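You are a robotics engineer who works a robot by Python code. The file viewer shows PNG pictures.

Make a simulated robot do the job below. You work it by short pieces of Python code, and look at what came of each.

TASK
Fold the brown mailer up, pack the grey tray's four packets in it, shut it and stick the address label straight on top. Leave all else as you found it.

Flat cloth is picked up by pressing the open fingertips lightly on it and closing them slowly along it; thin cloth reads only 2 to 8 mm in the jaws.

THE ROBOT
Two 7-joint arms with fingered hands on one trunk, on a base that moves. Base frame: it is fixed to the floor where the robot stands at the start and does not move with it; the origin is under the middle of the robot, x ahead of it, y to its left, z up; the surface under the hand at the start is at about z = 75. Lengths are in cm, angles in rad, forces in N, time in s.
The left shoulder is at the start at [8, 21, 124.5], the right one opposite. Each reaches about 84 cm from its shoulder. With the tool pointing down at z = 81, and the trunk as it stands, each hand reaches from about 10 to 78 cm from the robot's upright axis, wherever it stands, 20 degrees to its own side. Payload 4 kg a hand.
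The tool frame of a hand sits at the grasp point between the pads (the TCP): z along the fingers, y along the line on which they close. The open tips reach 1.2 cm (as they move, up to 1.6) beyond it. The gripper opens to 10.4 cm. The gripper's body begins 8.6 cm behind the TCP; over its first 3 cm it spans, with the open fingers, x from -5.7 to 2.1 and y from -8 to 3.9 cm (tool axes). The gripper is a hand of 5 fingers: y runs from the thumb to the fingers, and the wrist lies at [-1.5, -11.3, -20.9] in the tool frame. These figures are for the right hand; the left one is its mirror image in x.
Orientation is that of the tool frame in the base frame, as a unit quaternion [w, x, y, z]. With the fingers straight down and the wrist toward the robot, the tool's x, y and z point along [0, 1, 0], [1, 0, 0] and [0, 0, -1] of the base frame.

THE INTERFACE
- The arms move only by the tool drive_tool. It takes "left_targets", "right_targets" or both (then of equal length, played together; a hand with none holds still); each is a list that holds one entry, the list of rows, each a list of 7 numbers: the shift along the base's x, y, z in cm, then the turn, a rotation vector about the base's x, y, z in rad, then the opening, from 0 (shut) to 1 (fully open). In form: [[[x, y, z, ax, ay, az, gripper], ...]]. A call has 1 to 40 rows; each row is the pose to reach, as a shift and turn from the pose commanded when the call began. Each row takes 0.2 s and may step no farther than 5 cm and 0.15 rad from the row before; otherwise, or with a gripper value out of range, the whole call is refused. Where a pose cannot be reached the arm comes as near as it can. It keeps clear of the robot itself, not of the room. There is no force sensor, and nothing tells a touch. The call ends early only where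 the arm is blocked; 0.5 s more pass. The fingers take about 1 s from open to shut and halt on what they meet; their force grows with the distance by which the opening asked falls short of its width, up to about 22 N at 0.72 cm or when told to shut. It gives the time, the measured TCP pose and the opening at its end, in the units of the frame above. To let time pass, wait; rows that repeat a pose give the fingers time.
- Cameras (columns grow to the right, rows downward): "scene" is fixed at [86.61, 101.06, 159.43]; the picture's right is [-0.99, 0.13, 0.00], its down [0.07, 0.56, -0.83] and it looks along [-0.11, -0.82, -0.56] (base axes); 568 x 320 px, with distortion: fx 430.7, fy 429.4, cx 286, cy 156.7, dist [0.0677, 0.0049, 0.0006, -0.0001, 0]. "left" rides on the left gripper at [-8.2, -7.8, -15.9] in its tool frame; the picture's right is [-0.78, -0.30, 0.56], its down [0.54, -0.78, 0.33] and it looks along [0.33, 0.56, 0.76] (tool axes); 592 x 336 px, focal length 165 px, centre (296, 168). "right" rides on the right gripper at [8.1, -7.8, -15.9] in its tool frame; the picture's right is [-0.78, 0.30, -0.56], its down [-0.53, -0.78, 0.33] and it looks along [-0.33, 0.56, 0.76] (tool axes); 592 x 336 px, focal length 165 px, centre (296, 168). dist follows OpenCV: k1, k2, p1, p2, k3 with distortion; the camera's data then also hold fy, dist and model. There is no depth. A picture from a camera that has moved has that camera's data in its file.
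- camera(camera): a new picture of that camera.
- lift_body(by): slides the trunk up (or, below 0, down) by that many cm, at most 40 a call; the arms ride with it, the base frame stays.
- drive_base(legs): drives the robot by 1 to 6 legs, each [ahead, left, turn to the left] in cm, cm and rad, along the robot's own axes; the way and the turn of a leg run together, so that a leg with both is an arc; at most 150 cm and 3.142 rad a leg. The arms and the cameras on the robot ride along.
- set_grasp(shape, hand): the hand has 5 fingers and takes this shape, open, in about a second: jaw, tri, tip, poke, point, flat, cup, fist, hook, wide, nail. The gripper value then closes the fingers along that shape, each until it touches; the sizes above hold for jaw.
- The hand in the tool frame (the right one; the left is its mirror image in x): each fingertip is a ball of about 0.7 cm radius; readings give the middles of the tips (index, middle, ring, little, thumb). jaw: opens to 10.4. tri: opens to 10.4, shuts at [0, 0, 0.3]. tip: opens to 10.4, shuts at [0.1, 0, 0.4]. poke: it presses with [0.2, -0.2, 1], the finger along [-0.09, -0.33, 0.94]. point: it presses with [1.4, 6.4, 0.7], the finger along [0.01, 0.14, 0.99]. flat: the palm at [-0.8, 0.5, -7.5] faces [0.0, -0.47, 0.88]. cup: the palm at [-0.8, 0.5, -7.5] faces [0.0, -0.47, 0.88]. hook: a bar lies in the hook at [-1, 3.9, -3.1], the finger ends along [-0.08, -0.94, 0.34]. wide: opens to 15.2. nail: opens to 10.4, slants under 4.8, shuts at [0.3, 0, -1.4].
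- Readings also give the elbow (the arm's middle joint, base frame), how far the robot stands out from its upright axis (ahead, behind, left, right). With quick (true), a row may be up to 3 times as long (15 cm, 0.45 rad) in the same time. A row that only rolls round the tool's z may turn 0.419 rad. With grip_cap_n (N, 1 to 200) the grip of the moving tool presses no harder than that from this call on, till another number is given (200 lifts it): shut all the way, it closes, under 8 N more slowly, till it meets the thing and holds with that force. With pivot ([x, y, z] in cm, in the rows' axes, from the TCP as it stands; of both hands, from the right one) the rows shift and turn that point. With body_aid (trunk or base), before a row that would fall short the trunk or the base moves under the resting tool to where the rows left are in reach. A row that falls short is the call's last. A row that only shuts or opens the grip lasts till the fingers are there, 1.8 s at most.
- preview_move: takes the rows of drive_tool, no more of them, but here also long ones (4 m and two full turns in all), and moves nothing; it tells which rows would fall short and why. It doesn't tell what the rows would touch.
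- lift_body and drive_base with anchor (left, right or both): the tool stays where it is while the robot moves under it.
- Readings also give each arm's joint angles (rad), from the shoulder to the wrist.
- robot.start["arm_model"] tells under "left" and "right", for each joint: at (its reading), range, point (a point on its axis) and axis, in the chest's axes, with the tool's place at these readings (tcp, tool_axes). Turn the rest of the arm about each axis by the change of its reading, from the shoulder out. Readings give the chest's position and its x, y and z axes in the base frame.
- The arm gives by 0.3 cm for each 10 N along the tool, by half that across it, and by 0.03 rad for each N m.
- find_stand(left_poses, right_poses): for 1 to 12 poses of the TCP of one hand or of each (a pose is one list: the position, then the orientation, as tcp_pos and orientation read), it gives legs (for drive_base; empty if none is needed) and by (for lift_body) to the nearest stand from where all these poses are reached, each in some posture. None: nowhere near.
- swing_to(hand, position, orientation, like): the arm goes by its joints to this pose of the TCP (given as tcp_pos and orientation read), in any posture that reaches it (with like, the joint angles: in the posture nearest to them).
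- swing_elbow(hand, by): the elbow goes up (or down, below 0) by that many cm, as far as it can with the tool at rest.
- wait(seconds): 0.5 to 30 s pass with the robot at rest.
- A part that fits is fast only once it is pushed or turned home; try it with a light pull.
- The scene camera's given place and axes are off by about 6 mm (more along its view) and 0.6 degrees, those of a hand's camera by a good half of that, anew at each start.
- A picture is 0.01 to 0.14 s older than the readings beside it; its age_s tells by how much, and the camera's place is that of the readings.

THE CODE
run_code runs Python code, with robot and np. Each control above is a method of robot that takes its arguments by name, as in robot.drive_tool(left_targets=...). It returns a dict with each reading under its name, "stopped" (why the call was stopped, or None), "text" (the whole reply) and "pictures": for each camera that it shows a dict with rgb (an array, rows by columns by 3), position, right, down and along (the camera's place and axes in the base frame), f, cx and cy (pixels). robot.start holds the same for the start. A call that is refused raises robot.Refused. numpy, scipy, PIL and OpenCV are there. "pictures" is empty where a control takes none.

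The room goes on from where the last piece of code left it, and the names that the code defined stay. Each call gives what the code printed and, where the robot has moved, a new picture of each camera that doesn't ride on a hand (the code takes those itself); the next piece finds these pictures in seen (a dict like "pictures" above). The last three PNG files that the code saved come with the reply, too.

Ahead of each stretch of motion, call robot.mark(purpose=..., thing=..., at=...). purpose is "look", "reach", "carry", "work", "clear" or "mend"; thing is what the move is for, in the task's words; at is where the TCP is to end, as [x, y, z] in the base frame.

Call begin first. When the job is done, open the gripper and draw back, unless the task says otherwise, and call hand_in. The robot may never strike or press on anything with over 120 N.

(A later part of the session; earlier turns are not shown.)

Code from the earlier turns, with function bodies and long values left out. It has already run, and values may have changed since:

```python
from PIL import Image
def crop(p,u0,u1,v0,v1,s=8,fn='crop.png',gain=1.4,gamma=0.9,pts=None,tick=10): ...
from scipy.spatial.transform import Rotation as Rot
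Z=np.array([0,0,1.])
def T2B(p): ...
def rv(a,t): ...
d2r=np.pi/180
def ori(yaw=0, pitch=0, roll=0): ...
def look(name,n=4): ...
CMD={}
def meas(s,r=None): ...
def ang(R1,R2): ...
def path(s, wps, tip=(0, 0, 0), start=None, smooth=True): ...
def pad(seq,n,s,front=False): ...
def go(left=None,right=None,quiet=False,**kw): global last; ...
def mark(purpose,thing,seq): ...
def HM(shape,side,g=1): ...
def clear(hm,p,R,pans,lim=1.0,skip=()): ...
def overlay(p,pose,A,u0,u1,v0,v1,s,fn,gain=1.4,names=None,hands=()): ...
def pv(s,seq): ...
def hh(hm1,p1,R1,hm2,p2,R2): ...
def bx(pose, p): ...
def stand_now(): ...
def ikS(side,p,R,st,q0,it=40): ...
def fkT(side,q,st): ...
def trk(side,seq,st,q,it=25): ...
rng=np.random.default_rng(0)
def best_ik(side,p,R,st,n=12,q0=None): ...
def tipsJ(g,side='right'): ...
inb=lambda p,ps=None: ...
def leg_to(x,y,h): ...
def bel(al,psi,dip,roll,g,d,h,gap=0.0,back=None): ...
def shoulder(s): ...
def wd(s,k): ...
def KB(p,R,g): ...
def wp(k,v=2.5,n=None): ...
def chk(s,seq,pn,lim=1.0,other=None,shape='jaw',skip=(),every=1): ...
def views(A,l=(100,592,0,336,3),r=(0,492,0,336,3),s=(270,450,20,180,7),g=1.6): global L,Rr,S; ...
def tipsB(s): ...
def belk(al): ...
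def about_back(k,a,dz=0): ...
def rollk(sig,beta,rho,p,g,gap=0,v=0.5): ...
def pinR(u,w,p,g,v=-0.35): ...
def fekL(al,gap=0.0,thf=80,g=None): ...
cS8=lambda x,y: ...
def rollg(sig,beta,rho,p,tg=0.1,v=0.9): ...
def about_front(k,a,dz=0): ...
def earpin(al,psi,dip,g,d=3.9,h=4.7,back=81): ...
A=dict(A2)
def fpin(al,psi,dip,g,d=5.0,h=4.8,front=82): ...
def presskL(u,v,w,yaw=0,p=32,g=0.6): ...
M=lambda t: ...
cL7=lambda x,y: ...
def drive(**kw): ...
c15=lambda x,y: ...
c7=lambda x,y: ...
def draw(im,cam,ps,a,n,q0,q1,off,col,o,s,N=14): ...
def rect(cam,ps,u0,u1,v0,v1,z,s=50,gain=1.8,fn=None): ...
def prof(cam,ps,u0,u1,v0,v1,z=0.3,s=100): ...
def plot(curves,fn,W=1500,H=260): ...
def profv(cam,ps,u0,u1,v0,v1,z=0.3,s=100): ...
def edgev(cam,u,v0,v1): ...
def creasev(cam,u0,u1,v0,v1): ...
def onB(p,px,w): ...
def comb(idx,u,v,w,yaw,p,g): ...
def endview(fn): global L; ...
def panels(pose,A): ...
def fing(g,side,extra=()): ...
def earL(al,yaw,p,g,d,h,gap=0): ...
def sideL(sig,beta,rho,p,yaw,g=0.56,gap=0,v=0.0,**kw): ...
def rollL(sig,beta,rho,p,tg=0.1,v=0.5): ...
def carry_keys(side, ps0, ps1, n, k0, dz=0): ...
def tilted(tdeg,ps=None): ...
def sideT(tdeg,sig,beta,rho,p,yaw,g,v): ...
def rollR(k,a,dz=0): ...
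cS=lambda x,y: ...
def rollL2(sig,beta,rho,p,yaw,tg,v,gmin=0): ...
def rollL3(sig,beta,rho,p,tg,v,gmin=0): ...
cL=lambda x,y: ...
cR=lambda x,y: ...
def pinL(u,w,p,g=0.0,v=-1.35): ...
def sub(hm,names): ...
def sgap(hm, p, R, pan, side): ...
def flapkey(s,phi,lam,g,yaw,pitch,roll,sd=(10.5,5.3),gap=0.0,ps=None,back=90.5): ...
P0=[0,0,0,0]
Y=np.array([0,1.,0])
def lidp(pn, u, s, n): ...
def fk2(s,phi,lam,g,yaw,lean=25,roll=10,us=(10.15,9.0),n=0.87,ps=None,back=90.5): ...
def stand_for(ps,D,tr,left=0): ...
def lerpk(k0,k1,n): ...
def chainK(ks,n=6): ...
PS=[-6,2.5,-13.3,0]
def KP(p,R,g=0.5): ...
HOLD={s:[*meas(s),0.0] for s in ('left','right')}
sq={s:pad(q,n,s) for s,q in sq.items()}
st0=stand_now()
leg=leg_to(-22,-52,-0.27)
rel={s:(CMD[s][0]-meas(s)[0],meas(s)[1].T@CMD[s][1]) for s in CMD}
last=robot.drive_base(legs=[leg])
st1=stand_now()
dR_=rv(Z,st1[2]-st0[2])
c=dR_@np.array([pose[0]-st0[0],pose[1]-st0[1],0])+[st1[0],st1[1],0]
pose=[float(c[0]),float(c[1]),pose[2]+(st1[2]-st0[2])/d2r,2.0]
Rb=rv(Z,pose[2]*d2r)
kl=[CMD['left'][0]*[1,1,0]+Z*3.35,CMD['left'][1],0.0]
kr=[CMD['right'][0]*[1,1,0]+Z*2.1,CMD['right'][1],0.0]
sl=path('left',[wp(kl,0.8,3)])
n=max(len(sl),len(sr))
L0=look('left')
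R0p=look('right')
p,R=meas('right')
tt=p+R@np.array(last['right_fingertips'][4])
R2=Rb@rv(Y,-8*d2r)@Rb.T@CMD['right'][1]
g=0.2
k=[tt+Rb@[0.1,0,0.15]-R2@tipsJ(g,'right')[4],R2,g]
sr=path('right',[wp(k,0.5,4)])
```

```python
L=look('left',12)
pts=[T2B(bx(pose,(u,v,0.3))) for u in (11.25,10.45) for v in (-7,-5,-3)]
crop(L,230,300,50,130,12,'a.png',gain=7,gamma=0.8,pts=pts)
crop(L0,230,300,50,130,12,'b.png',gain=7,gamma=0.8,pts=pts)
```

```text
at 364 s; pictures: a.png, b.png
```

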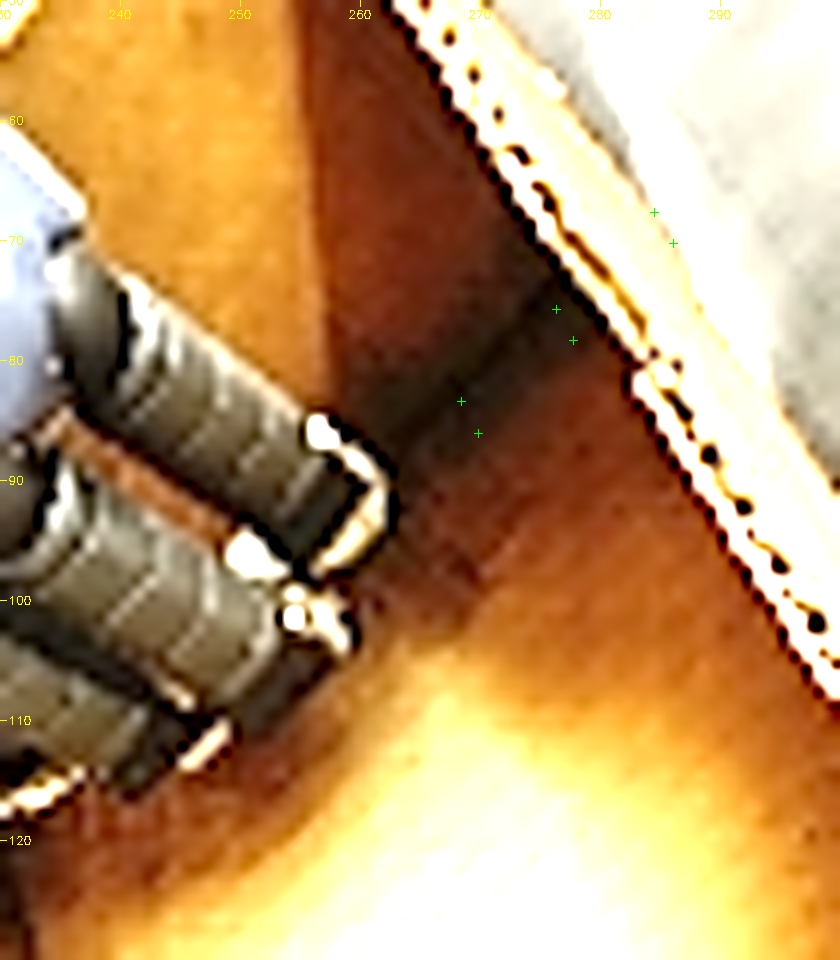

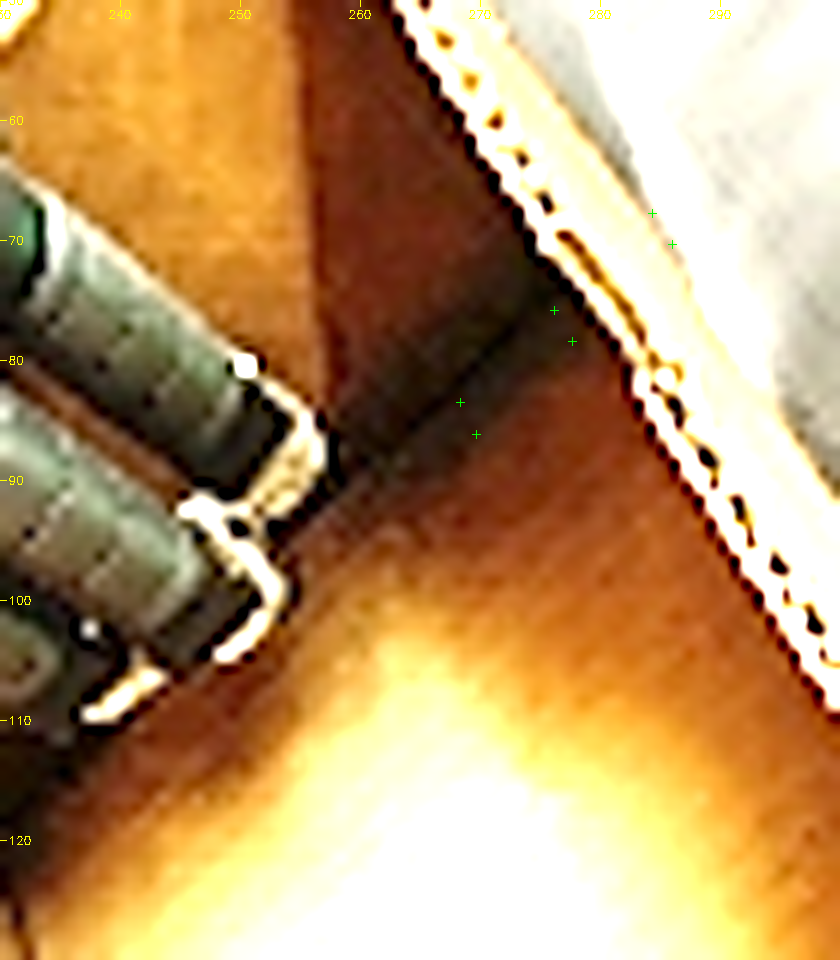

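```python
Rr0=look('right',8)
sr=path('right',[wp(pinR(11.6,3.2,-10,0.3,v=-0.35),0.5,4)])
sl=path('left',[wp(pinL(-11.45,3.6,-10,0.2,v=-1.05),0.5,4)])
n=max(len(sl),len(sr));sl=pad(sl,n,'left');sr=pad(sr,n,'right')
pn=panels(pose,A);chk('left',sl[-1:],pn);chk('right',sr[-1:],pn)
print(pv('left',sl),pv('right',sr))
mark('work','brown mailer: check that the left tabs hold',sl)
go(sl,sr,quiet=True)
for s in ('left','right'): print(s,inb(meas(s)[0]).round(2),inb(CMD[s][0]).round(2));print(tipsB(s))
L=look('left',8);Rr=look('right',8)
pts=[T2B(bx(pose,(u,v,0.3))) for u in (-11.25,-10.45) for v in (-7,-5,-3,3,5)]
a=crop(Rr,320,440,10,140,7,None,gain=4,gamma=0.8,pts=pts);b=crop(Rr0,320,440,10,140,7,None,gain=4,gamma=0.8,pts=pts)
Image.fromarray(np.hstack([b,a])).save('b.png')
pts=[T2B(bx(pose,(u,v,0.3))) for u in (11.25,10.45) for v in (-7,-5,-3,3,5)]
crop(L,180,310,10,140,7,'a.png',gain=4,gamma=0.8,pts=pts)
S=look('scene');overlay(S,pose,A,290,400,60,160,10,'c.png',1.8)
```

```text
0 [-11.4  -1.    3.6] wd 49.6 ['eFL-thumb 0.4', 'sL-thumb -0.0', 'tL-thumb -0.0', 'iL-thumb 0.7'] 
0 [11.6 -0.3  3.2] wd 51.6 ['eFR-thumb 0.8', 'sR-thumb 0.3', 'tR-thumb 0.3', 'iR-thumb 1.0'] 
every row is in reach every row is in reach
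left [-11.36  -1.12   3.3 ] [-11.45  -1.05   3.6 ]
[[-1.015e+01 -1.740e+00  2.770e+00]
 [-1.002e+01 -1.000e-02  2.860e+00]
 [-9.890e+00  1.670e+00  3.130e+00]
 [-9.430e+00  3.140e+00  4.220e+00]
 [-1.251e+01 -1.270e+00  3.410e+00]]
right [11.78 -0.23  3.35] [11.6  -0.35  3.2 ]
[[ 9.65 -0.83  2.63]
 [ 9.55  0.86  2.59]
 [ 9.53  2.65  3.01]
 [ 9.12  3.99  4.11]
 [14.12 -0.3   3.47]]
at 366 s; pictures: scene, b.png, a.png, c.png
```

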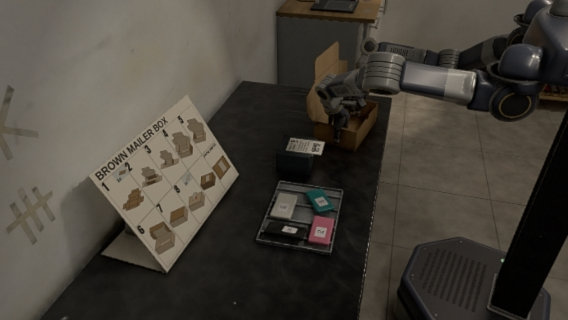

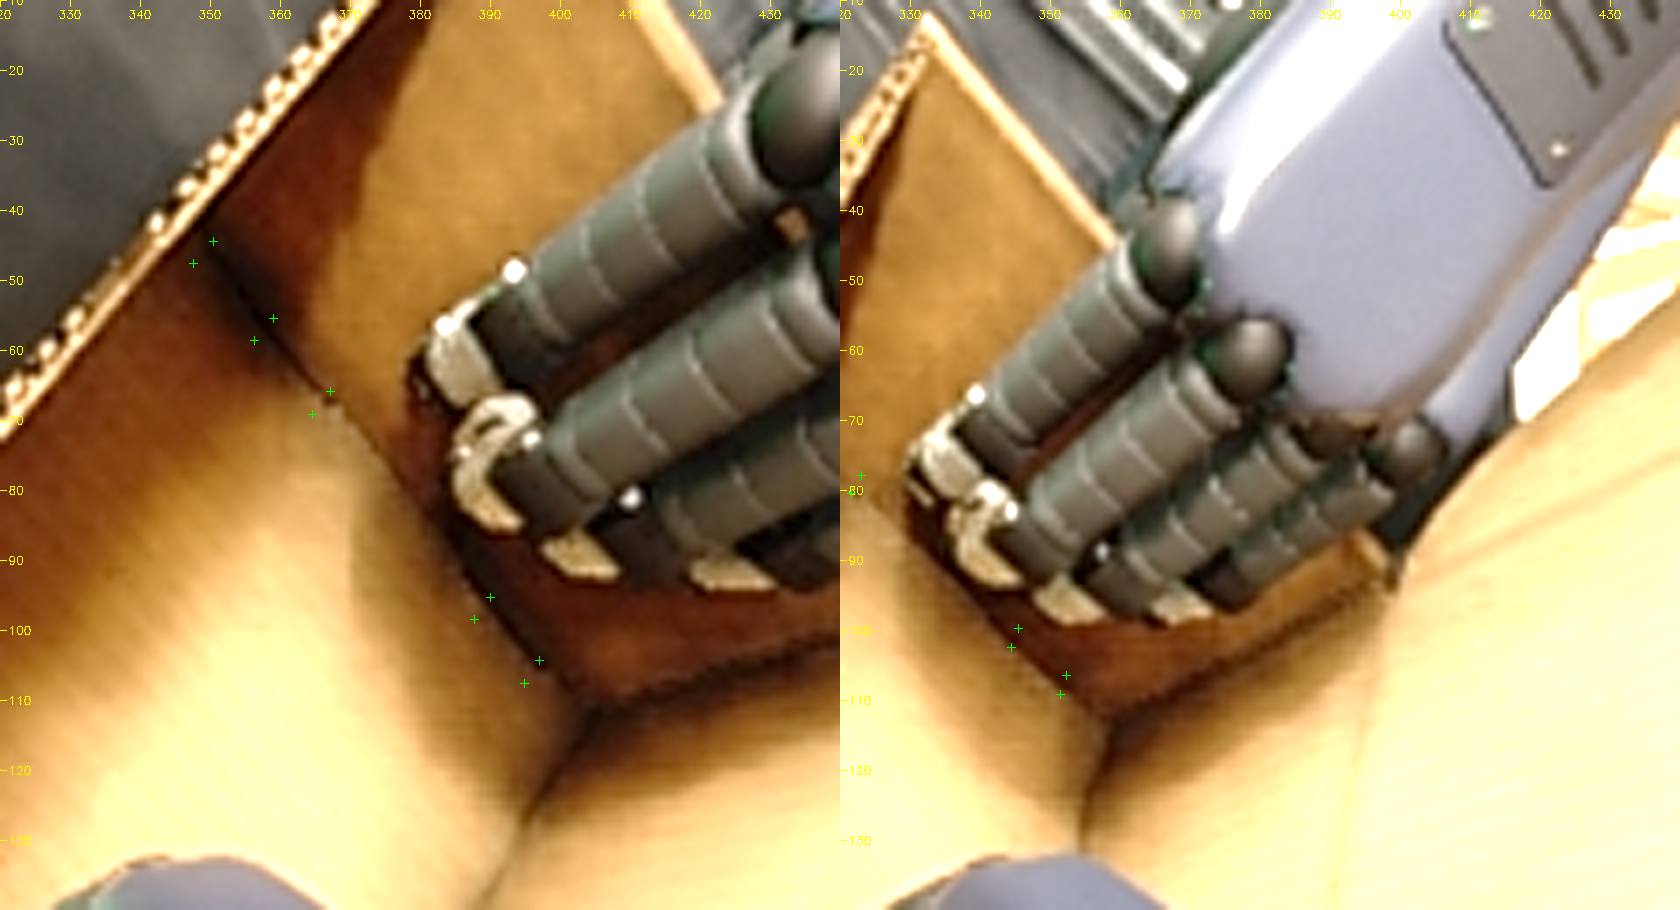

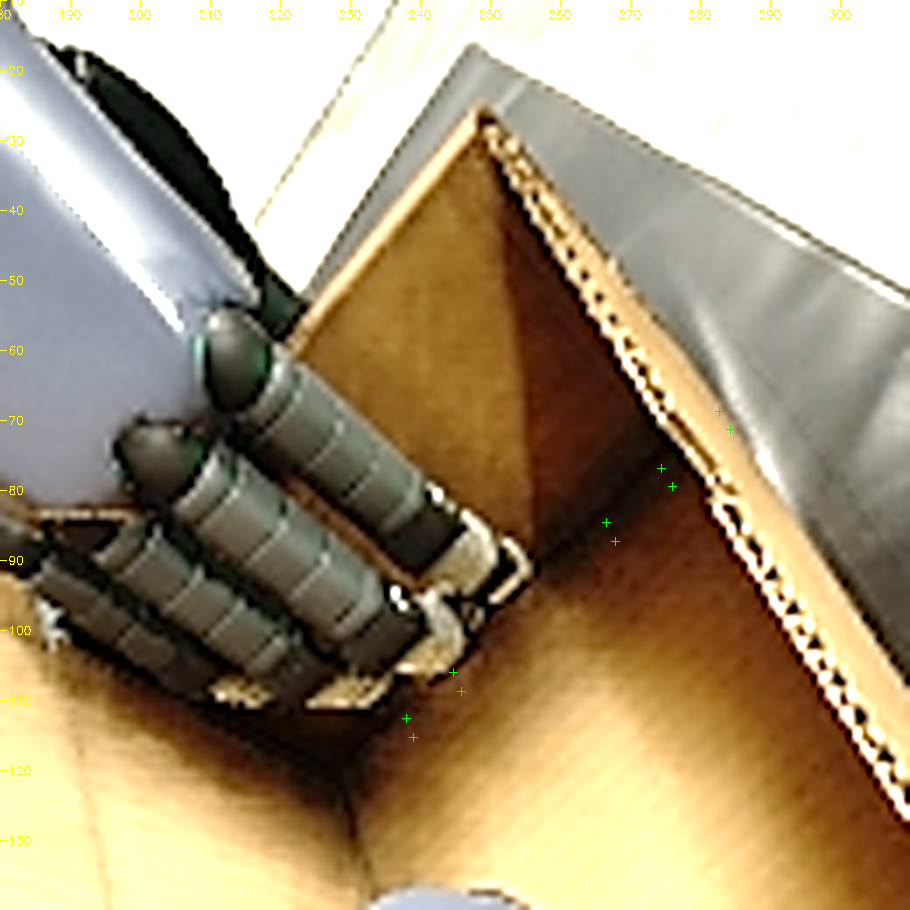

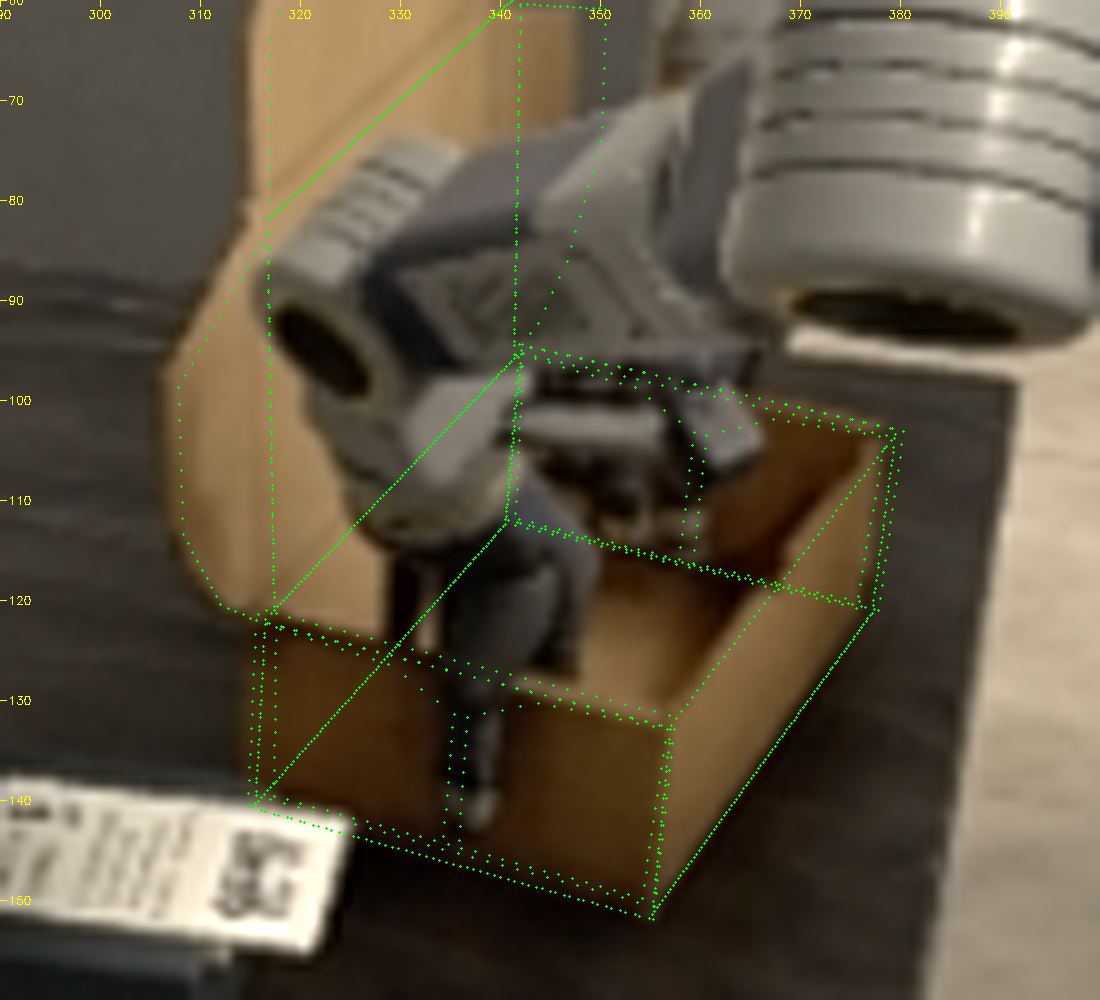

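```python
ims=[]
for P in (R0p,Rr0,Rr):
    rect(P,pose,-14,-7,-9,9,0.3,s=55,gain=4.5,fn='t.png');ims.append(np.array(Image.open('t.png')))
Image.fromarray(np.hstack(ims)).save('a.png')
crop(Rr,280,400,10,140,8,'b.png',gain=3.5,gamma=0.8,pts=[T2B(bx(pose,(u,v,0.3))) for u in (-11.25,-10.45) for v in (-7,-5,-3,3,5)]+[T2B(bx(pose,(u,v,8.0))) for u in (-11.25,-12.25) for v in (-7.3,-4,7.3)])
crop(L,270,380,120,230,9,'c.png',gain=1.6)
print(last['left_fingertips'],last['left_gripper_width'])
```

```text
[[-0.62, 1.28, 0.32], [1.11, 1.4, 0.2], [2.79, 1.49, -0.1], [4.25, 1.76, -1.26], [-0.14, -1.16, 0.09]] 2.0
at 366 s; pictures: a.png, b.png, c.png
```

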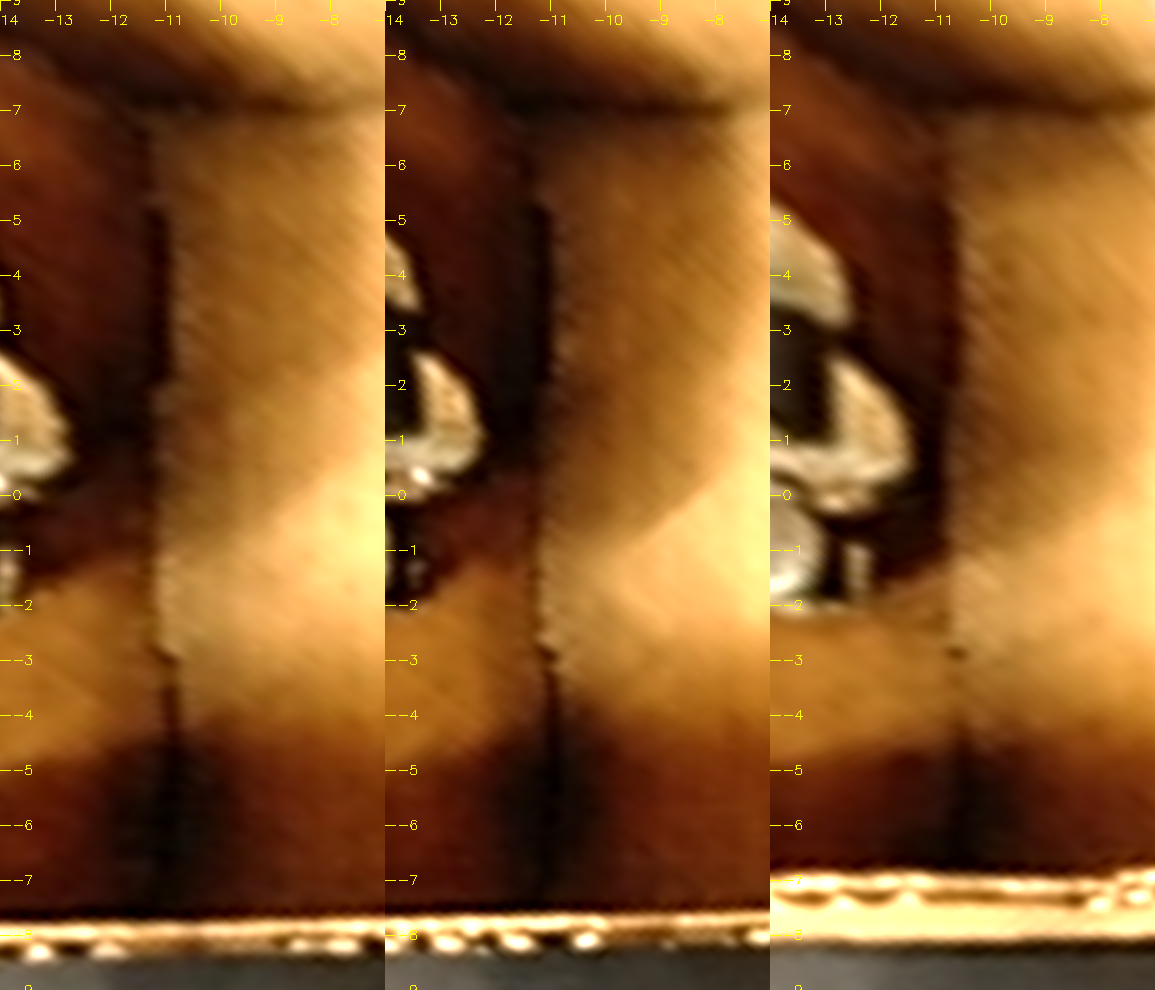

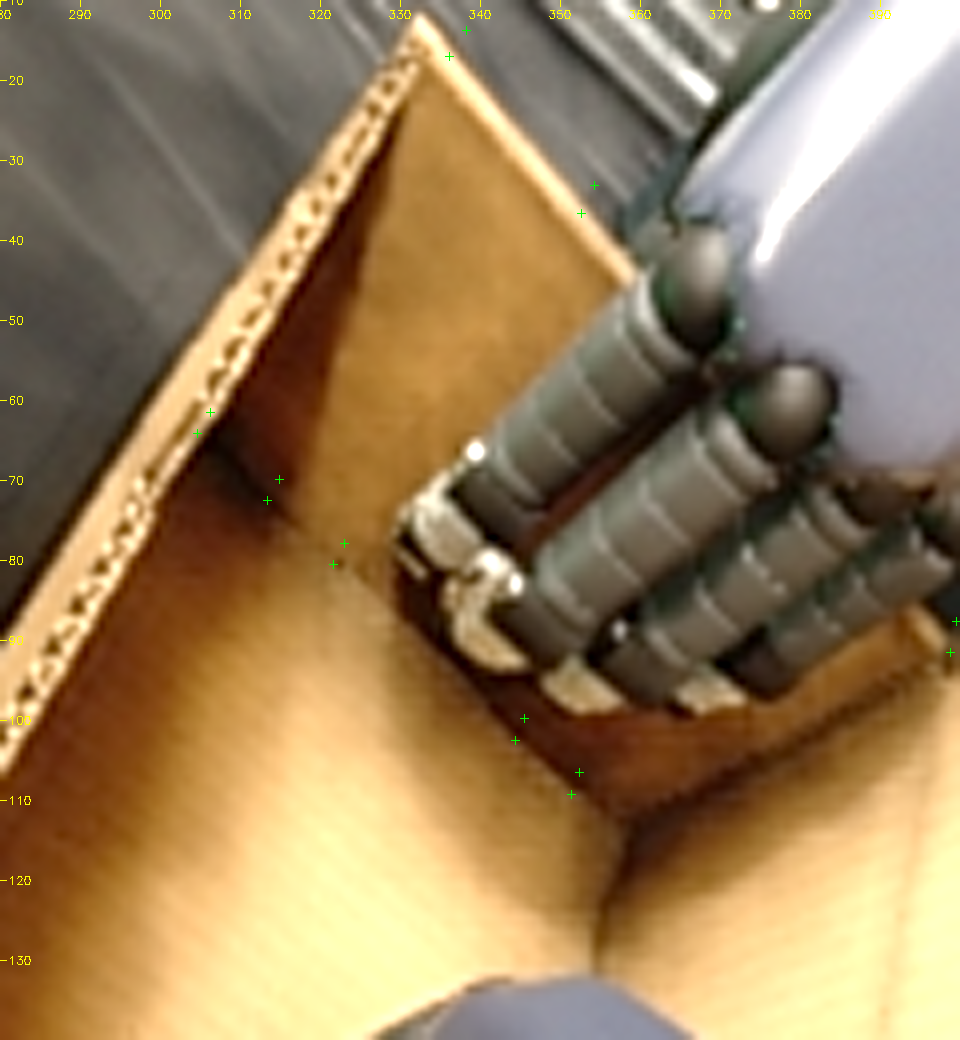

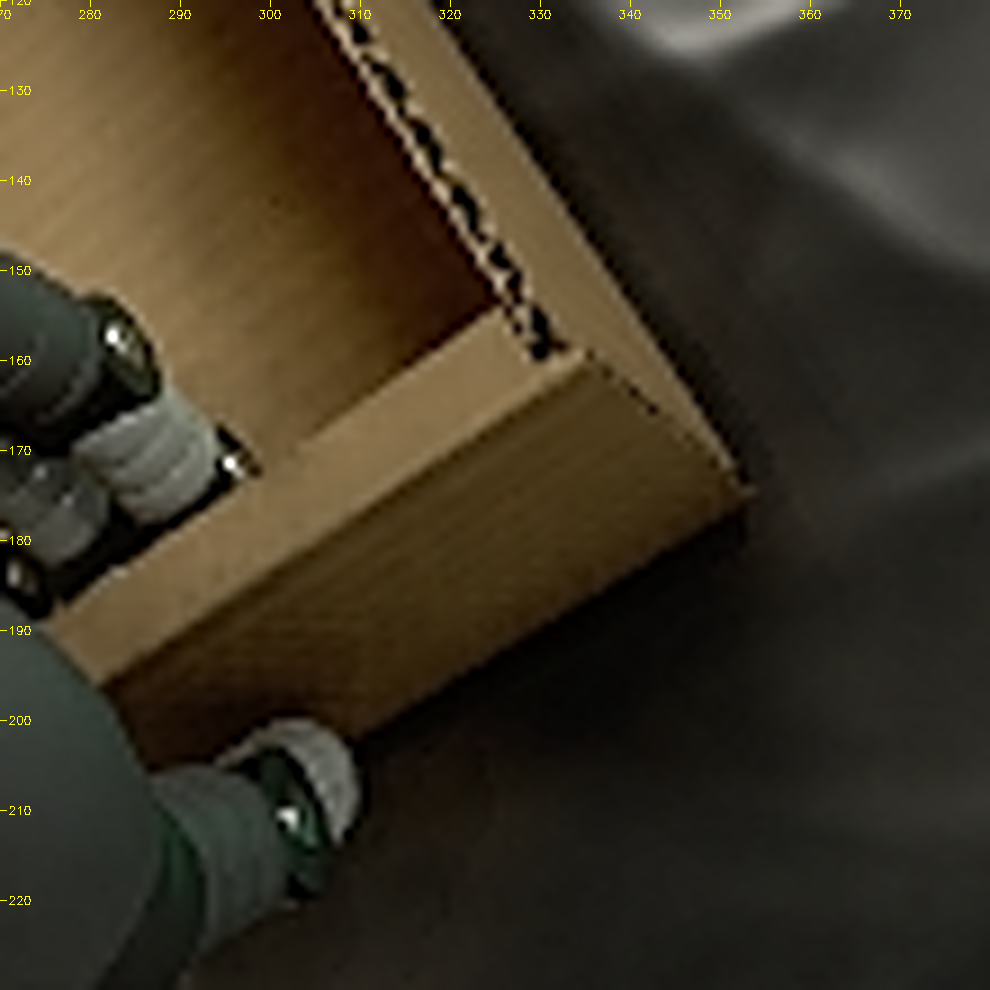

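```python
r=robot.camera(camera='right');print([k for k in r.keys()])
print(r.get('left_fingertips'),r.get('left_gripper_width'),r.get('clock'),r.get('left_tcp_pos'),last['left_tcp_pos'])
Rr=look('right',8);L=look('left',8)
ims=[]
for P in (Rr0,Rr):
    rect(P,pose,-14,-7,-9,9,0.3,s=55,gain=4.5,fn='t.png');ims.append(np.array(Image.open('t.png')))
Image.fromarray(np.hstack(ims)).save('a.png')
crop(L,270,380,120,230,7,'c.png',gain=1.6)
```

```text
['stopped', 'text', 'taken', 'pictures']
None None None None [51.55, -23.07, 78.3]
at 366 s; pictures: t.png, a.png, c.png
```

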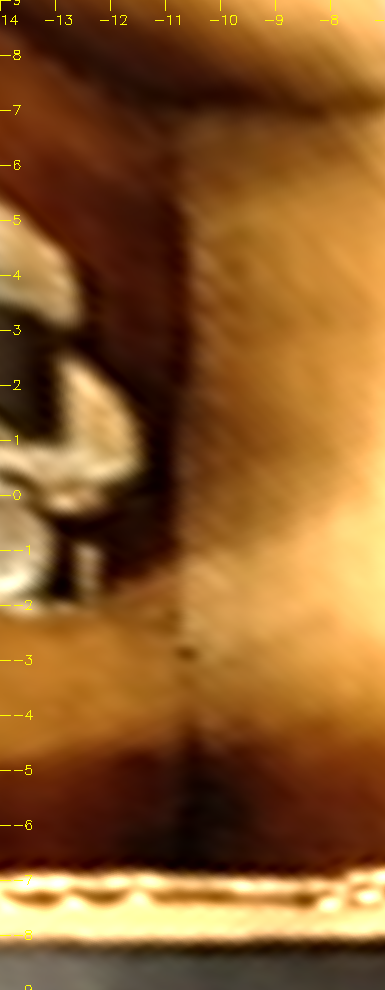

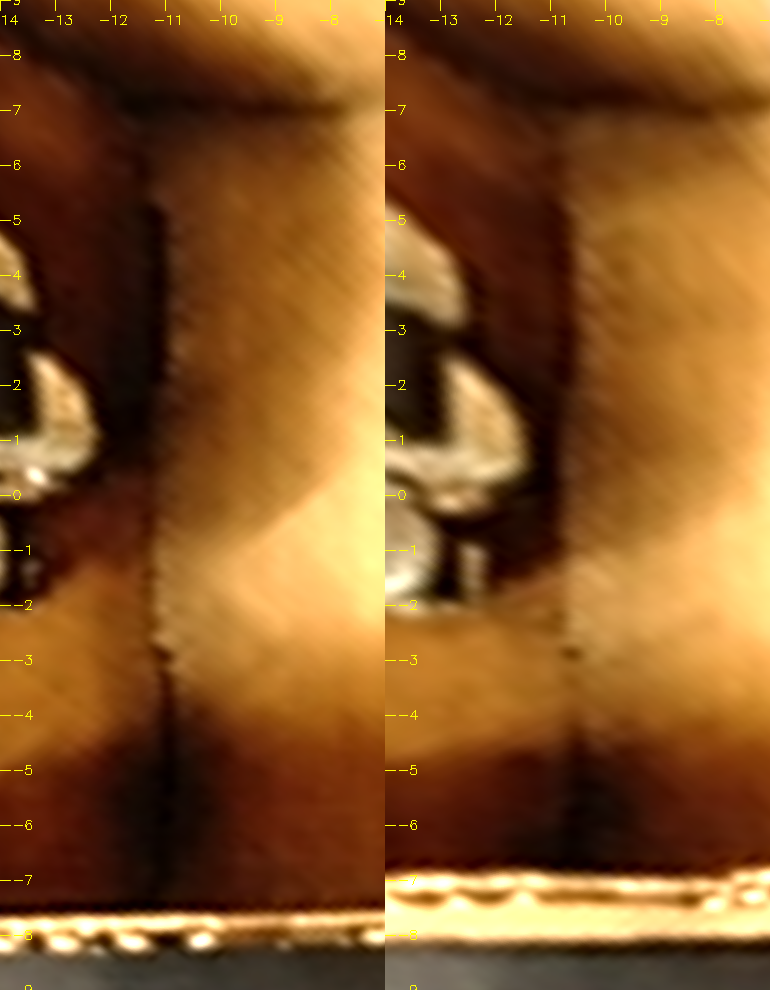

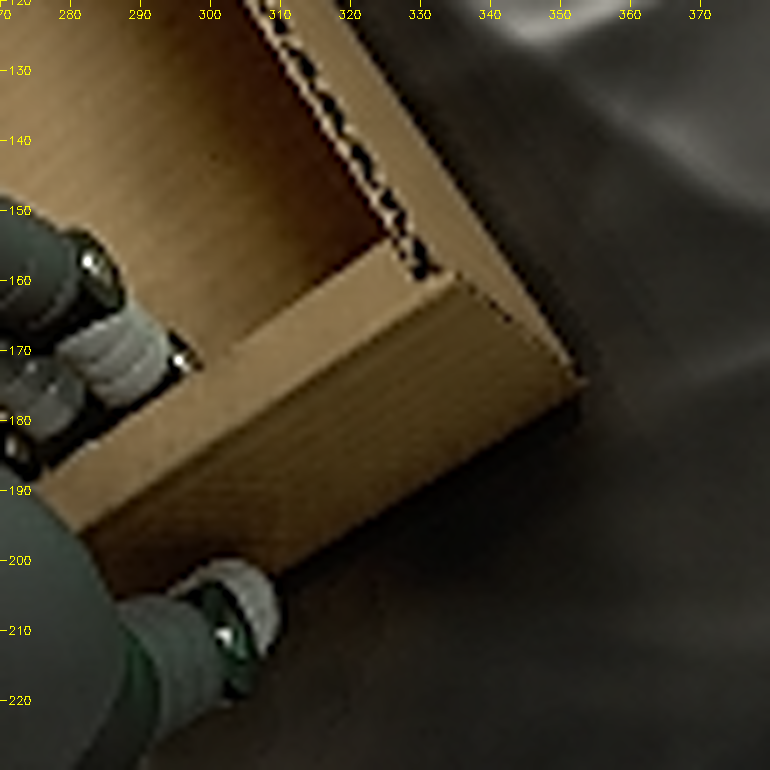

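```python
sl=path('left',[wp(pinL(-11.35,4.0,-8,0.38,v=-1.05),0.5,3)])
mark('clear','brown mailer: left wall',sl)
go(sl,None,quiet=True)
print(inb(meas('left')[0]).round(2));print(tipsB('left'))
Rr1=Rr;Rr=look('right',8);L=look('left',8)
ims=[]
for P in (Rr0,Rr1,Rr):
    rect(P,pose,-14,-7,-9,9,0.3,s=55,gain=4.5,fn='a.png');ims.append(np.array(Image.open('a.png')))
Image.fromarray(np.hstack(ims)).save('a.png')
crop(L,270,380,120,230,7,'c.png',gain=1.6)
crop(Rr,200,420,0,240,4,'b.png',gain=1.8)
```

```text
[-11.16  -1.08   3.67]
[[-8.550e+00 -1.630e+00  2.920e+00]
 [-8.610e+00  1.000e-02  2.910e+00]
 [-8.530e+00  1.710e+00  3.270e+00]
 [-8.190e+00  3.230e+00  4.540e+00]
 [-1.396e+01 -1.110e+00  3.750e+00]]
at 367 s; pictures: scene, a.png, c.png, b.png
```

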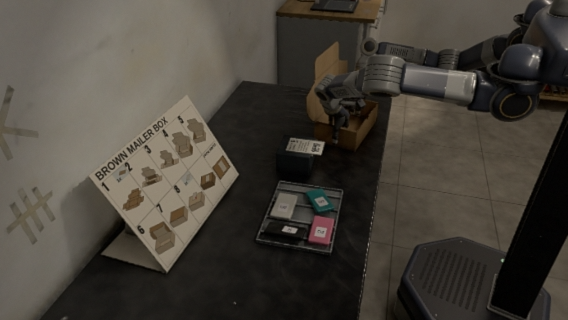

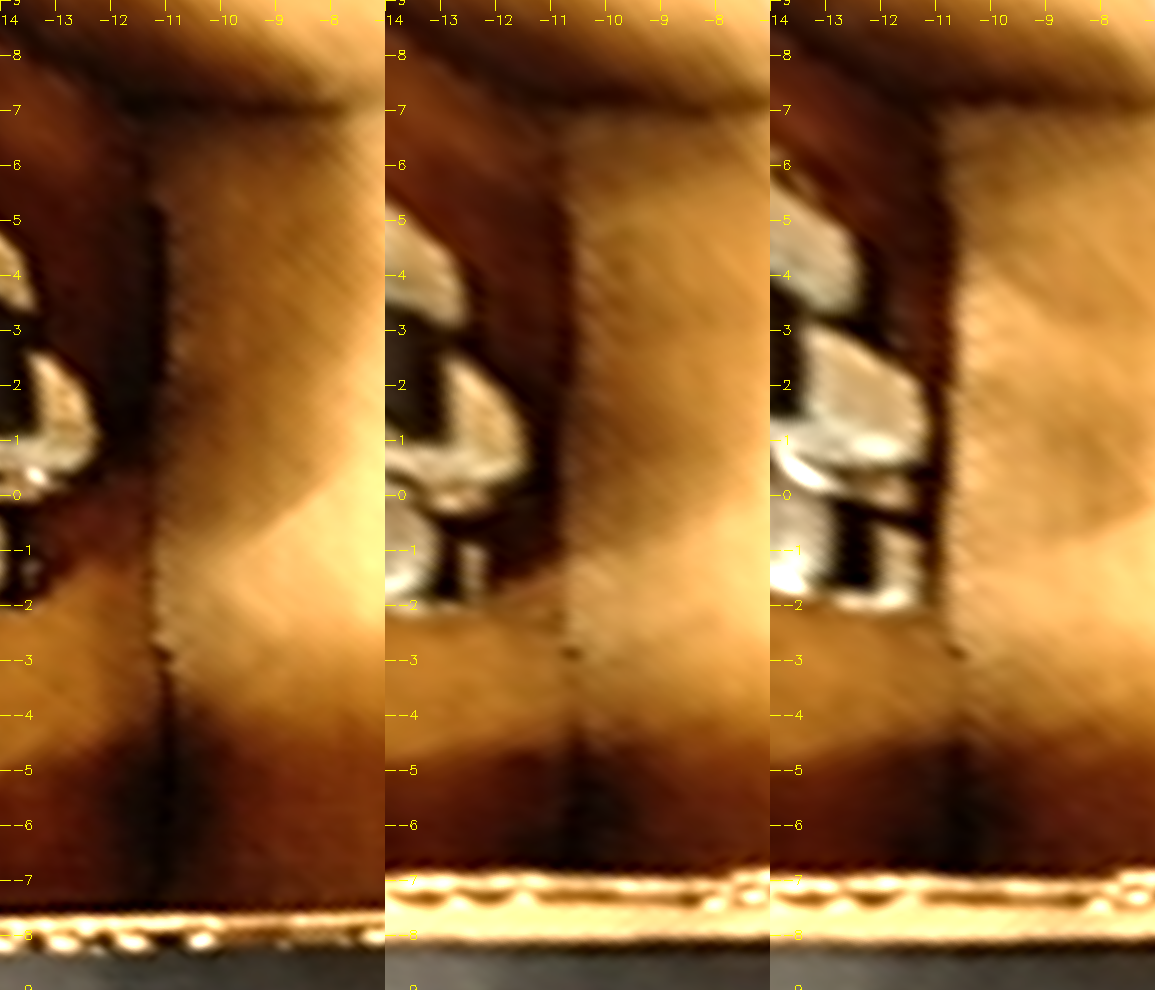

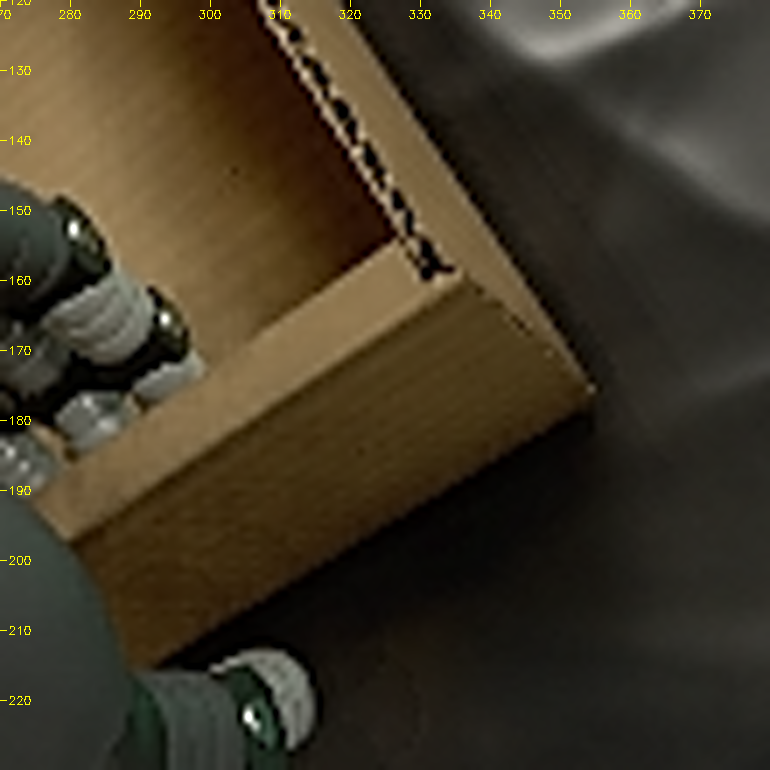

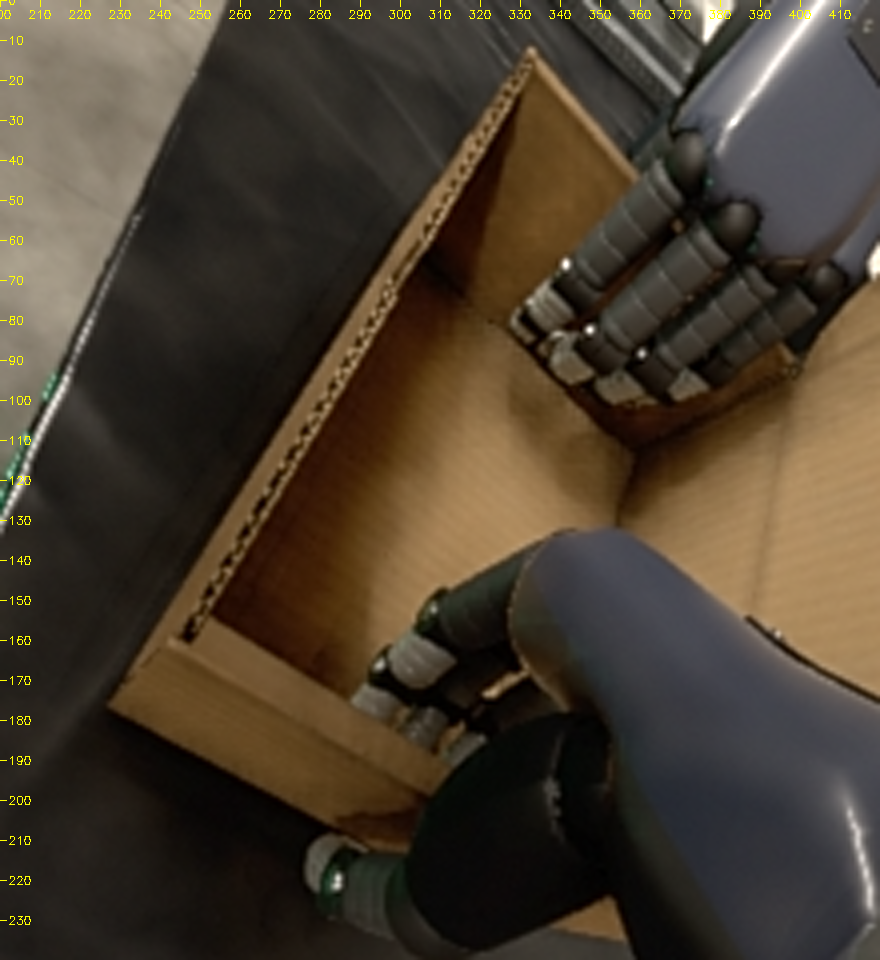

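```python
st=stand_now();st[3]+=8
PK={'teal':(-50.5,4,33),'pink':(-62.5,1.3,0),'white':(-55,13.5,0),'black':(-65,10.5,90),'black2':(-65,10.5,-90)}
for nme,(u,v,y) in PK.items():
    print(nme,best_ik('left',np.array([u,v,2.0]),ori(y,0),st,n=14)[:3])
for u in (-5,5): print('box',u,best_ik('left',bx(pose,(u,0,2)),Rb@ori(0,0),st,n=14)[:3])
print(last['left_joint angles'],last['right_joint angles'])
```

```text
teal [(0.92, [-0.59, 0.74, 1.65, 1.57, -0.6, -0.89, -0.25], [-24.0, -27.0, 23.0]), (0.88, [-0.23, 0.26, 0.79, 1.57, -0.36, -1.13, 0.29], [-36.0, -34.0, 16.0]), (0.87, [-0.12, 0.23, 0.66, 1.57, -0.34, -1.14, 0.32], [-37.0, -34.0, 15.0])]
pink [(0.77, [0.97, 0.33, -0.02, 1.41, 0.42, -1.24, -0.72], [-46.0, -33.0, 16.0]), (0.73, [0.62, 0.36, 0.46, 1.41, 0.31, -1.28, -0.84], [-43.0, -30.0, 16.0]), (0.7, [0.1, 0.83, 1.56, 1.41, -0.2, -1.31, -1.4], [-35.0, -17.0, 25.0])]
white [(0.98, [0.8, 0.57, -0.27, 1.09, 0.34, -1.03, -0.34], [-48.0, -26.0, 19.0]), (0.98, [0.8, 0.57, -0.28, 1.09, 0.35, -1.03, -0.33], [-48.0, -26.0, 19.0]), (0.97, [0.04, 0.9, 1.36, 1.09, -0.34, -1.03, -1.03], [-33.0, -17.0, 26.0])]
black [(0.72, [0.17, 0.95, 1.1, 0.76, -1.43, -1.1, 1.2], [-36.0, -15.0, 27.0]), (0.72, [0.23, 0.88, 0.86, 0.76, 1.9, 1.17, -1.92], [-38.0, -17.0, 25.0]), (0.72, [0.12, 1.16, 1.67, 0.76, 1.14, 0.88, -1.9], [-35.0, -12.0, 33.0])]
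black2 []
box -5 [(0.92, [0.32, 0.98, -1.63, 1.25, 0.39, -1.09, 1.28], [-44.0, -14.0, 28.0]), (0.89, [-0.98, 0.59, 0.94, 1.25, -0.57, -0.99, 0.16], [-25.0, -35.0, 19.0]), (0.87, [-0.27, 0.45, -0.2, 1.25, -0.24, -1.14, 0.56], [-35.0, -29.0, 17.0])]
box 5 [(0.96, [-0.89, 0.68, 0.56, 0.99, -0.66, -1.02, 0.56], [-24.0, -33.0, 20.0]), (0.9, [-0.61, 0.63, 0.01, 0.99, -0.42, -1.11, 0.73], [-28.0, -29.0, 19.0]), (0.9, [-0.64, 0.63, 0.07, 0.99, -0.44, -1.1, 0.71], [-28.0, -29.0, 19.0])]
[0.389, 1.665, -2.187, 1.079, -0.602, 0.866, 1.848] [0.375, 1.052, -0.934, 0.949, 1.227, -1.545, -1.234]
at 367 s; pictures: none, as the robot has not moved
```

```python
def fold_yaw(phi,lam,g,lean,roll,us,ps=P0):
    for y in np.arange(0,-140,-0.5):
        k,pn=fk2('right',phi,lam,g,y,lean,roll,us,ps=ps)
        if sgap(fing(g,'right'),k[0],k[1],pn['dR'],-1)[0]<0: return y,k,pn
for lean,roll,us in ((20,15,(9.0,11.8)),(20,20,(9.3,12.2))):
  print('lean',lean,'roll',roll)
  for phi,g in ((3,.5),(30,.45),(60,.34),(80,.24),(94,.17)):
    y,k,pn=fold_yaw(phi,-6,g,lean,roll,us);hm=HM('jaw','right',g);kl,_=fk2('left',phi,-6,g,y,lean,roll,us,ps=P0)
    print(phi,g,'yaw %.0f'%y,k[0].round(1),sgap(fing(g,'right'),k[0],k[1],pn['dR'],-1)[1:],clear(sub(hm,['thumb','palm','wrist','cam']),k[0],k[1],pn,1.0),hh(hm,k[0],k[1],HM('jaw','left',g),kl[0],kl[1]))
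# left swing
st=stand_now();st[3]+=8;pn=panels(pose,{**A,'lid':-7})
k1=KB((-17,-4,17),ori(-75,5),0.45)
k0=[CMD['left'][0]+Z*8,CMD['left'][1],0.38]
qL=np.array(last['left_joint angles']);r1=trk('left',lerpk(k0,k1,6),st,qL);print(r1)
pre=[np.array([-50.,1.5,15]),ori(28,0),0.65]
for m,q2,el in best_ik('left',pre[0],pre[1],st,n=30):
    if q2[5]>0 or m<0.5: continue
    q2=np.array(q2);o=[];dev=0
    for t in np.linspace(0,1,13):
        p,R,_=fkT('left',r1[3]+(q2-r1[3])*t,st);o+=clear(HM('jaw','left',0.5),p,R,pn,3.0);dev=max(dev,np.linalg.norm(p-(k1[0]+(pre[0]-k1[0])*t)))
    print(m,q2,el,'dev %.0f'%dev,o[:4])
```

```text
lean 20 roll 15
3 0.5 yaw -50 [11.5 10.2 19.4] (np.str_('little'), array([17. , 26.5])) ['lid-thumb 0.1', 'tuck-thumb 0.2', 'dR-thumb 0.8'] cam/cam 7.7
30 0.45 yaw -68 [11.8  9.2 19.1] (np.str_('little'), array([16.9, 25.9])) ['lid-thumb 0.1', 'tuck-thumb 0.1', 'dR-thumb 0.7'] cam/cam 10.1
60 0.34 yaw -86 [11.5  8.2 19.1] (np.str_('little'), array([16.8, 25.9])) ['lid-thumb 0.1', 'tuck-thumb 0.1', 'dR-thumb 0.7'] wrist/wrist 7.3
80 0.24 yaw -98 [11.   7.7 19.2] (np.str_('ring'), array([15. , 25.3])) ['lid-thumb 0.1', 'tuck-thumb 0.1', 'dR-thumb 0.6'] wrist/wrist 5.9
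94 0.17 yaw -102 [10.6  7.6 19.4] (np.str_('middle'), array([13.3, 25.6])) ['lid-thumb 0.0', 'tuck-thumb 0.0', 'dR-thumb 0.5'] wrist/wrist 5.2
lean 20 roll 20
3 0.5 yaw -50 [11.8 10.2 20. ] (np.str_('little'), array([17.6, 27.4])) ['lid-thumb 0.0', 'tuck-thumb 0.4', 'dR-thumb 0.8'] cam/cam 8.3
30 0.45 yaw -70 [12.2  9.1 19.6] (np.str_('little'), array([17.2, 26.1])) ['lid-thumb 0.0', 'tuck-thumb 0.4', 'dR-thumb 0.7'] wrist/wrist 10.6
60 0.34 yaw -90 [11.8  8.1 19.5] (np.str_('little'), array([17. , 25.9])) ['lid-thumb 0.0', 'tuck-thumb 0.3', 'dR-thumb 0.6'] wrist/wrist 7.7
80 0.24 yaw -102 [11.3  7.6 19.6] (np.str_('little'), array([17. , 26.2])) ['lid-thumb 0.0', 'tuck-thumb 0.3', 'dR-thumb 0.4'] wrist/wrist 6.5
94 0.17 yaw -108 [10.9  7.5 19.7] (np.str_('ring'), array([15.1, 25.8])) ['lid-thumb 0.0', 'tuck-thumb 0.2', 'dR-thumb 0.2'] wrist/wrist 6.1
(np.float64(0.0), np.float64(0.68), 39, array([ 0.89453313,  1.35232491, -1.60608803,  1.39968173, -1.20502667,
        1.00389979,  2.19624691]))
0.66 [-0.56  0.91  1.47  1.91 -0.68 -1.27 -0.47] [-22.0, -24.0, 26.0] dev 63 []
0.66 [-0.55  1.28  1.72  1.91 -0.82 -1.03 -0.76] [-18.0, -21.0, 37.0] dev 72 []
0.66 [-0.56  0.95  1.49  1.91 -0.69 -1.25 -0.5 ] [-21.0, -24.0, 27.0] dev 64 []
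0.56 [-0.44  0.61  1.16  1.91 -0.51 -1.45 -0.2 ] [-28.0, -27.0, 20.0] dev 56 []
at 367 s; pictures: none, as the robot has not moved
```

```python
def family(side,p,R,st,n=60,sgn=-1):
    o=[]
    for i in range(n):
        q=np.array([rng.uniform(-.5,1.6),rng.uniform(.2,1.6),rng.uniform(-2,.5),1.6,rng.uniform(-1.2,1.4),sgn*1.0,rng.uniform(-1,2)])
        q,ep,er,mg=ikS(side,p,R,st,q,50)
        if ep+20*er<0.3 and q[5]*sgn>0 and all(np.abs(q-x[1]).max()>0.12 for x in o): o.append((mg,q))
    return o
def swingsim(side,q1,q2,st,pn,g=0.5,lim=3.0):
    P=[fkT(side,q1+(q2-q1)*t,st) for t in np.linspace(0,1,15)];a,b=P[0][0],P[-1][0];e=(b-a)/np.linalg.norm(b-a)
    dev=max(np.linalg.norm((p-a)-e*np.clip((p-a)@e,0,np.linalg.norm(b-a))) for p,_,_ in P)
    ln=sum(np.linalg.norm(P[i+1][0]-P[i][0]) for i in range(14));rot=sum(ang(P[i+1][1],P[i][1]) for i in range(14))/d2r
    return dev,ln,rot,min(p[2] for p,_,_ in P),sum([clear(HM('jaw',side,g),p,R,pn,lim) for p,R,_ in P],[]),P
for k1 in (KB((-17,-4,17),ori(-75,5),0.45),KB((-13,-2,14),ori(-90,0),0.45),KB((-22,-8,17),ori(-60,25),0.45)):
  r1=trk('left',lerpk(k0,k1,6),st,qL);print(r1[:3],r1[3].round(2))
  for pre in ([np.array([-50.,1.5,15]),ori(28,0),0.65],[np.array([-48.,-1,17]),ori(10,15),0.65]):
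    res=[]
    for m,q2 in family('left',pre[0],pre[1],st,30):
        d,ln,rot,zm,o,P=swingsim('left',r1[3],q2,st,pn);res.append((ln,d,rot,zm,m,q2.round(2),P[-1][2][3].round(0),o[:3]))
    for r in sorted(res,key=lambda r:r[0])[:3]: print('  len %.0f dev %.0f rot %.0f zmin %.0f m %.2f'%r[:5],*r[5:])
```

```text
(np.float64(0.0), np.float64(0.68), 39) [ 0.89  1.35 -1.61  1.4  -1.21  1.    2.2 ]
  len 59 dev 19 rot 153 zmin 15 m 0.43 [ 1.43  1.38 -1.79  1.91  0.67 -1.28  1.41] [-68. -29.  40.] []
  len 64 dev 22 rot 162 zmin 15 m 0.40 [ 1.47  1.07 -1.58  1.91  0.5  -1.46  1.15] [-66. -31.  30.] []
  len 66 dev 23 rot 167 zmin 15 m 0.40 [ 1.47  0.93 -1.48  1.91  0.41 -1.52  1.03] [-64. -32.  27.] []
  len 42 dev 12 rot 122 zmin 17 m 0.26 [ 1.61  1.5  -2.04  2.16  0.25 -0.98  1.56] [-70. -34.  44.] []
  len 85 dev 29 rot 187 zmin 17 m 0.40 [ 1.06  0.05 -0.52  2.16  0.09 -1.3  -0.06] [-41. -40.  15.] []
  len 90 dev 31 rot 191 zmin 17 m 0.40 [ 0.88  0.05 -0.34  2.16  0.09 -1.3  -0.07] [-41. -40.  15.] []
(np.float64(0.0), np.float64(0.7), 37) [ 0.62  1.3  -1.53  1.13 -1.24  1.18  1.98]
  len 65 dev 22 rot 167 zmin 14 m 0.43 [ 1.44  1.36 -1.78  1.91  0.66 -1.29  1.4 ] [-68. -29.  39.] ['lid-little 2.2', 'tuck-little 2.2', 'lid-ring 1.8']
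  len 67 dev 23 rot 170 zmin 14 m 0.41 [ 1.46  1.22 -1.68  1.91  0.59 -1.38  1.28] [-67. -30.  35.] ['lid-little 1.9', 'tuck-little 2.0', 'lid-ring 1.6']
  len 70 dev 24 rot 176 zmin 14 m 0.40 [ 1.47  0.97 -1.51  1.91  0.44 -1.5   1.06] [-64. -32.  28.] ['lid-little 1.6', 'tuck-little 1.6', 'lid-ring 1.5']
  len 48 dev 14 rot 136 zmin 14 m 0.26 [ 1.61  1.5  -2.04  2.16  0.25 -0.98  1.56] [-70. -34.  44.] ['tuck-little 2.6', 'tuck-ring 2.8']
  len 88 dev 29 rot 193 zmin 14 m 0.40 [ 0.98  0.05 -0.44  2.16  0.09 -1.3  -0.07] [-41. -40.  15.] []
  len 94 dev 31 rot 198 zmin 14 m 0.40 [ 0.77  0.05 -0.22  2.16  0.09 -1.3  -0.08] [-41. -40.  15.] []
(np.float64(0.0), np.float64(0.48), 36) [ 1.38  1.13 -1.69  1.65 -1.08  0.79  2.  ]
  len 47 dev 17 rot 128 zmin 15 m 0.43 [ 1.43  1.37 -1.79  1.91  0.67 -1.28  1.41] [-68. -29.  39.] []
  len 65 dev 25 rot 159 zmin 15 m 0.38 [ 1.28  0.53 -1.04  1.91  0.11 -1.62  0.63] [-54. -33.  19.] []
  len 68 dev 27 rot 163 zmin 15 m 0.38 [ 1.19  0.47 -0.91  1.91  0.06 -1.63  0.55] [-51. -32.  18.] []
  len 34 dev 11 rot 98 zmin 17 m 0.27 [ 1.6   1.52 -2.05  2.16  0.24 -0.97  1.58] [-70. -33.  44.] []
  len 74 dev 29 rot 162 zmin 17 m 0.40 [ 1.05  0.05 -0.52  2.16  0.09 -1.3  -0.06] [-41. -40.  15.] []
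  len 77 dev 31 rot 166 zmin 17 m 0.40 [ 0.9   0.05 -0.36  2.16  0.09 -1.3  -0.07] [-41. -40.  15.] []
at 367 s; pictures: none, as the robot has not moved
```

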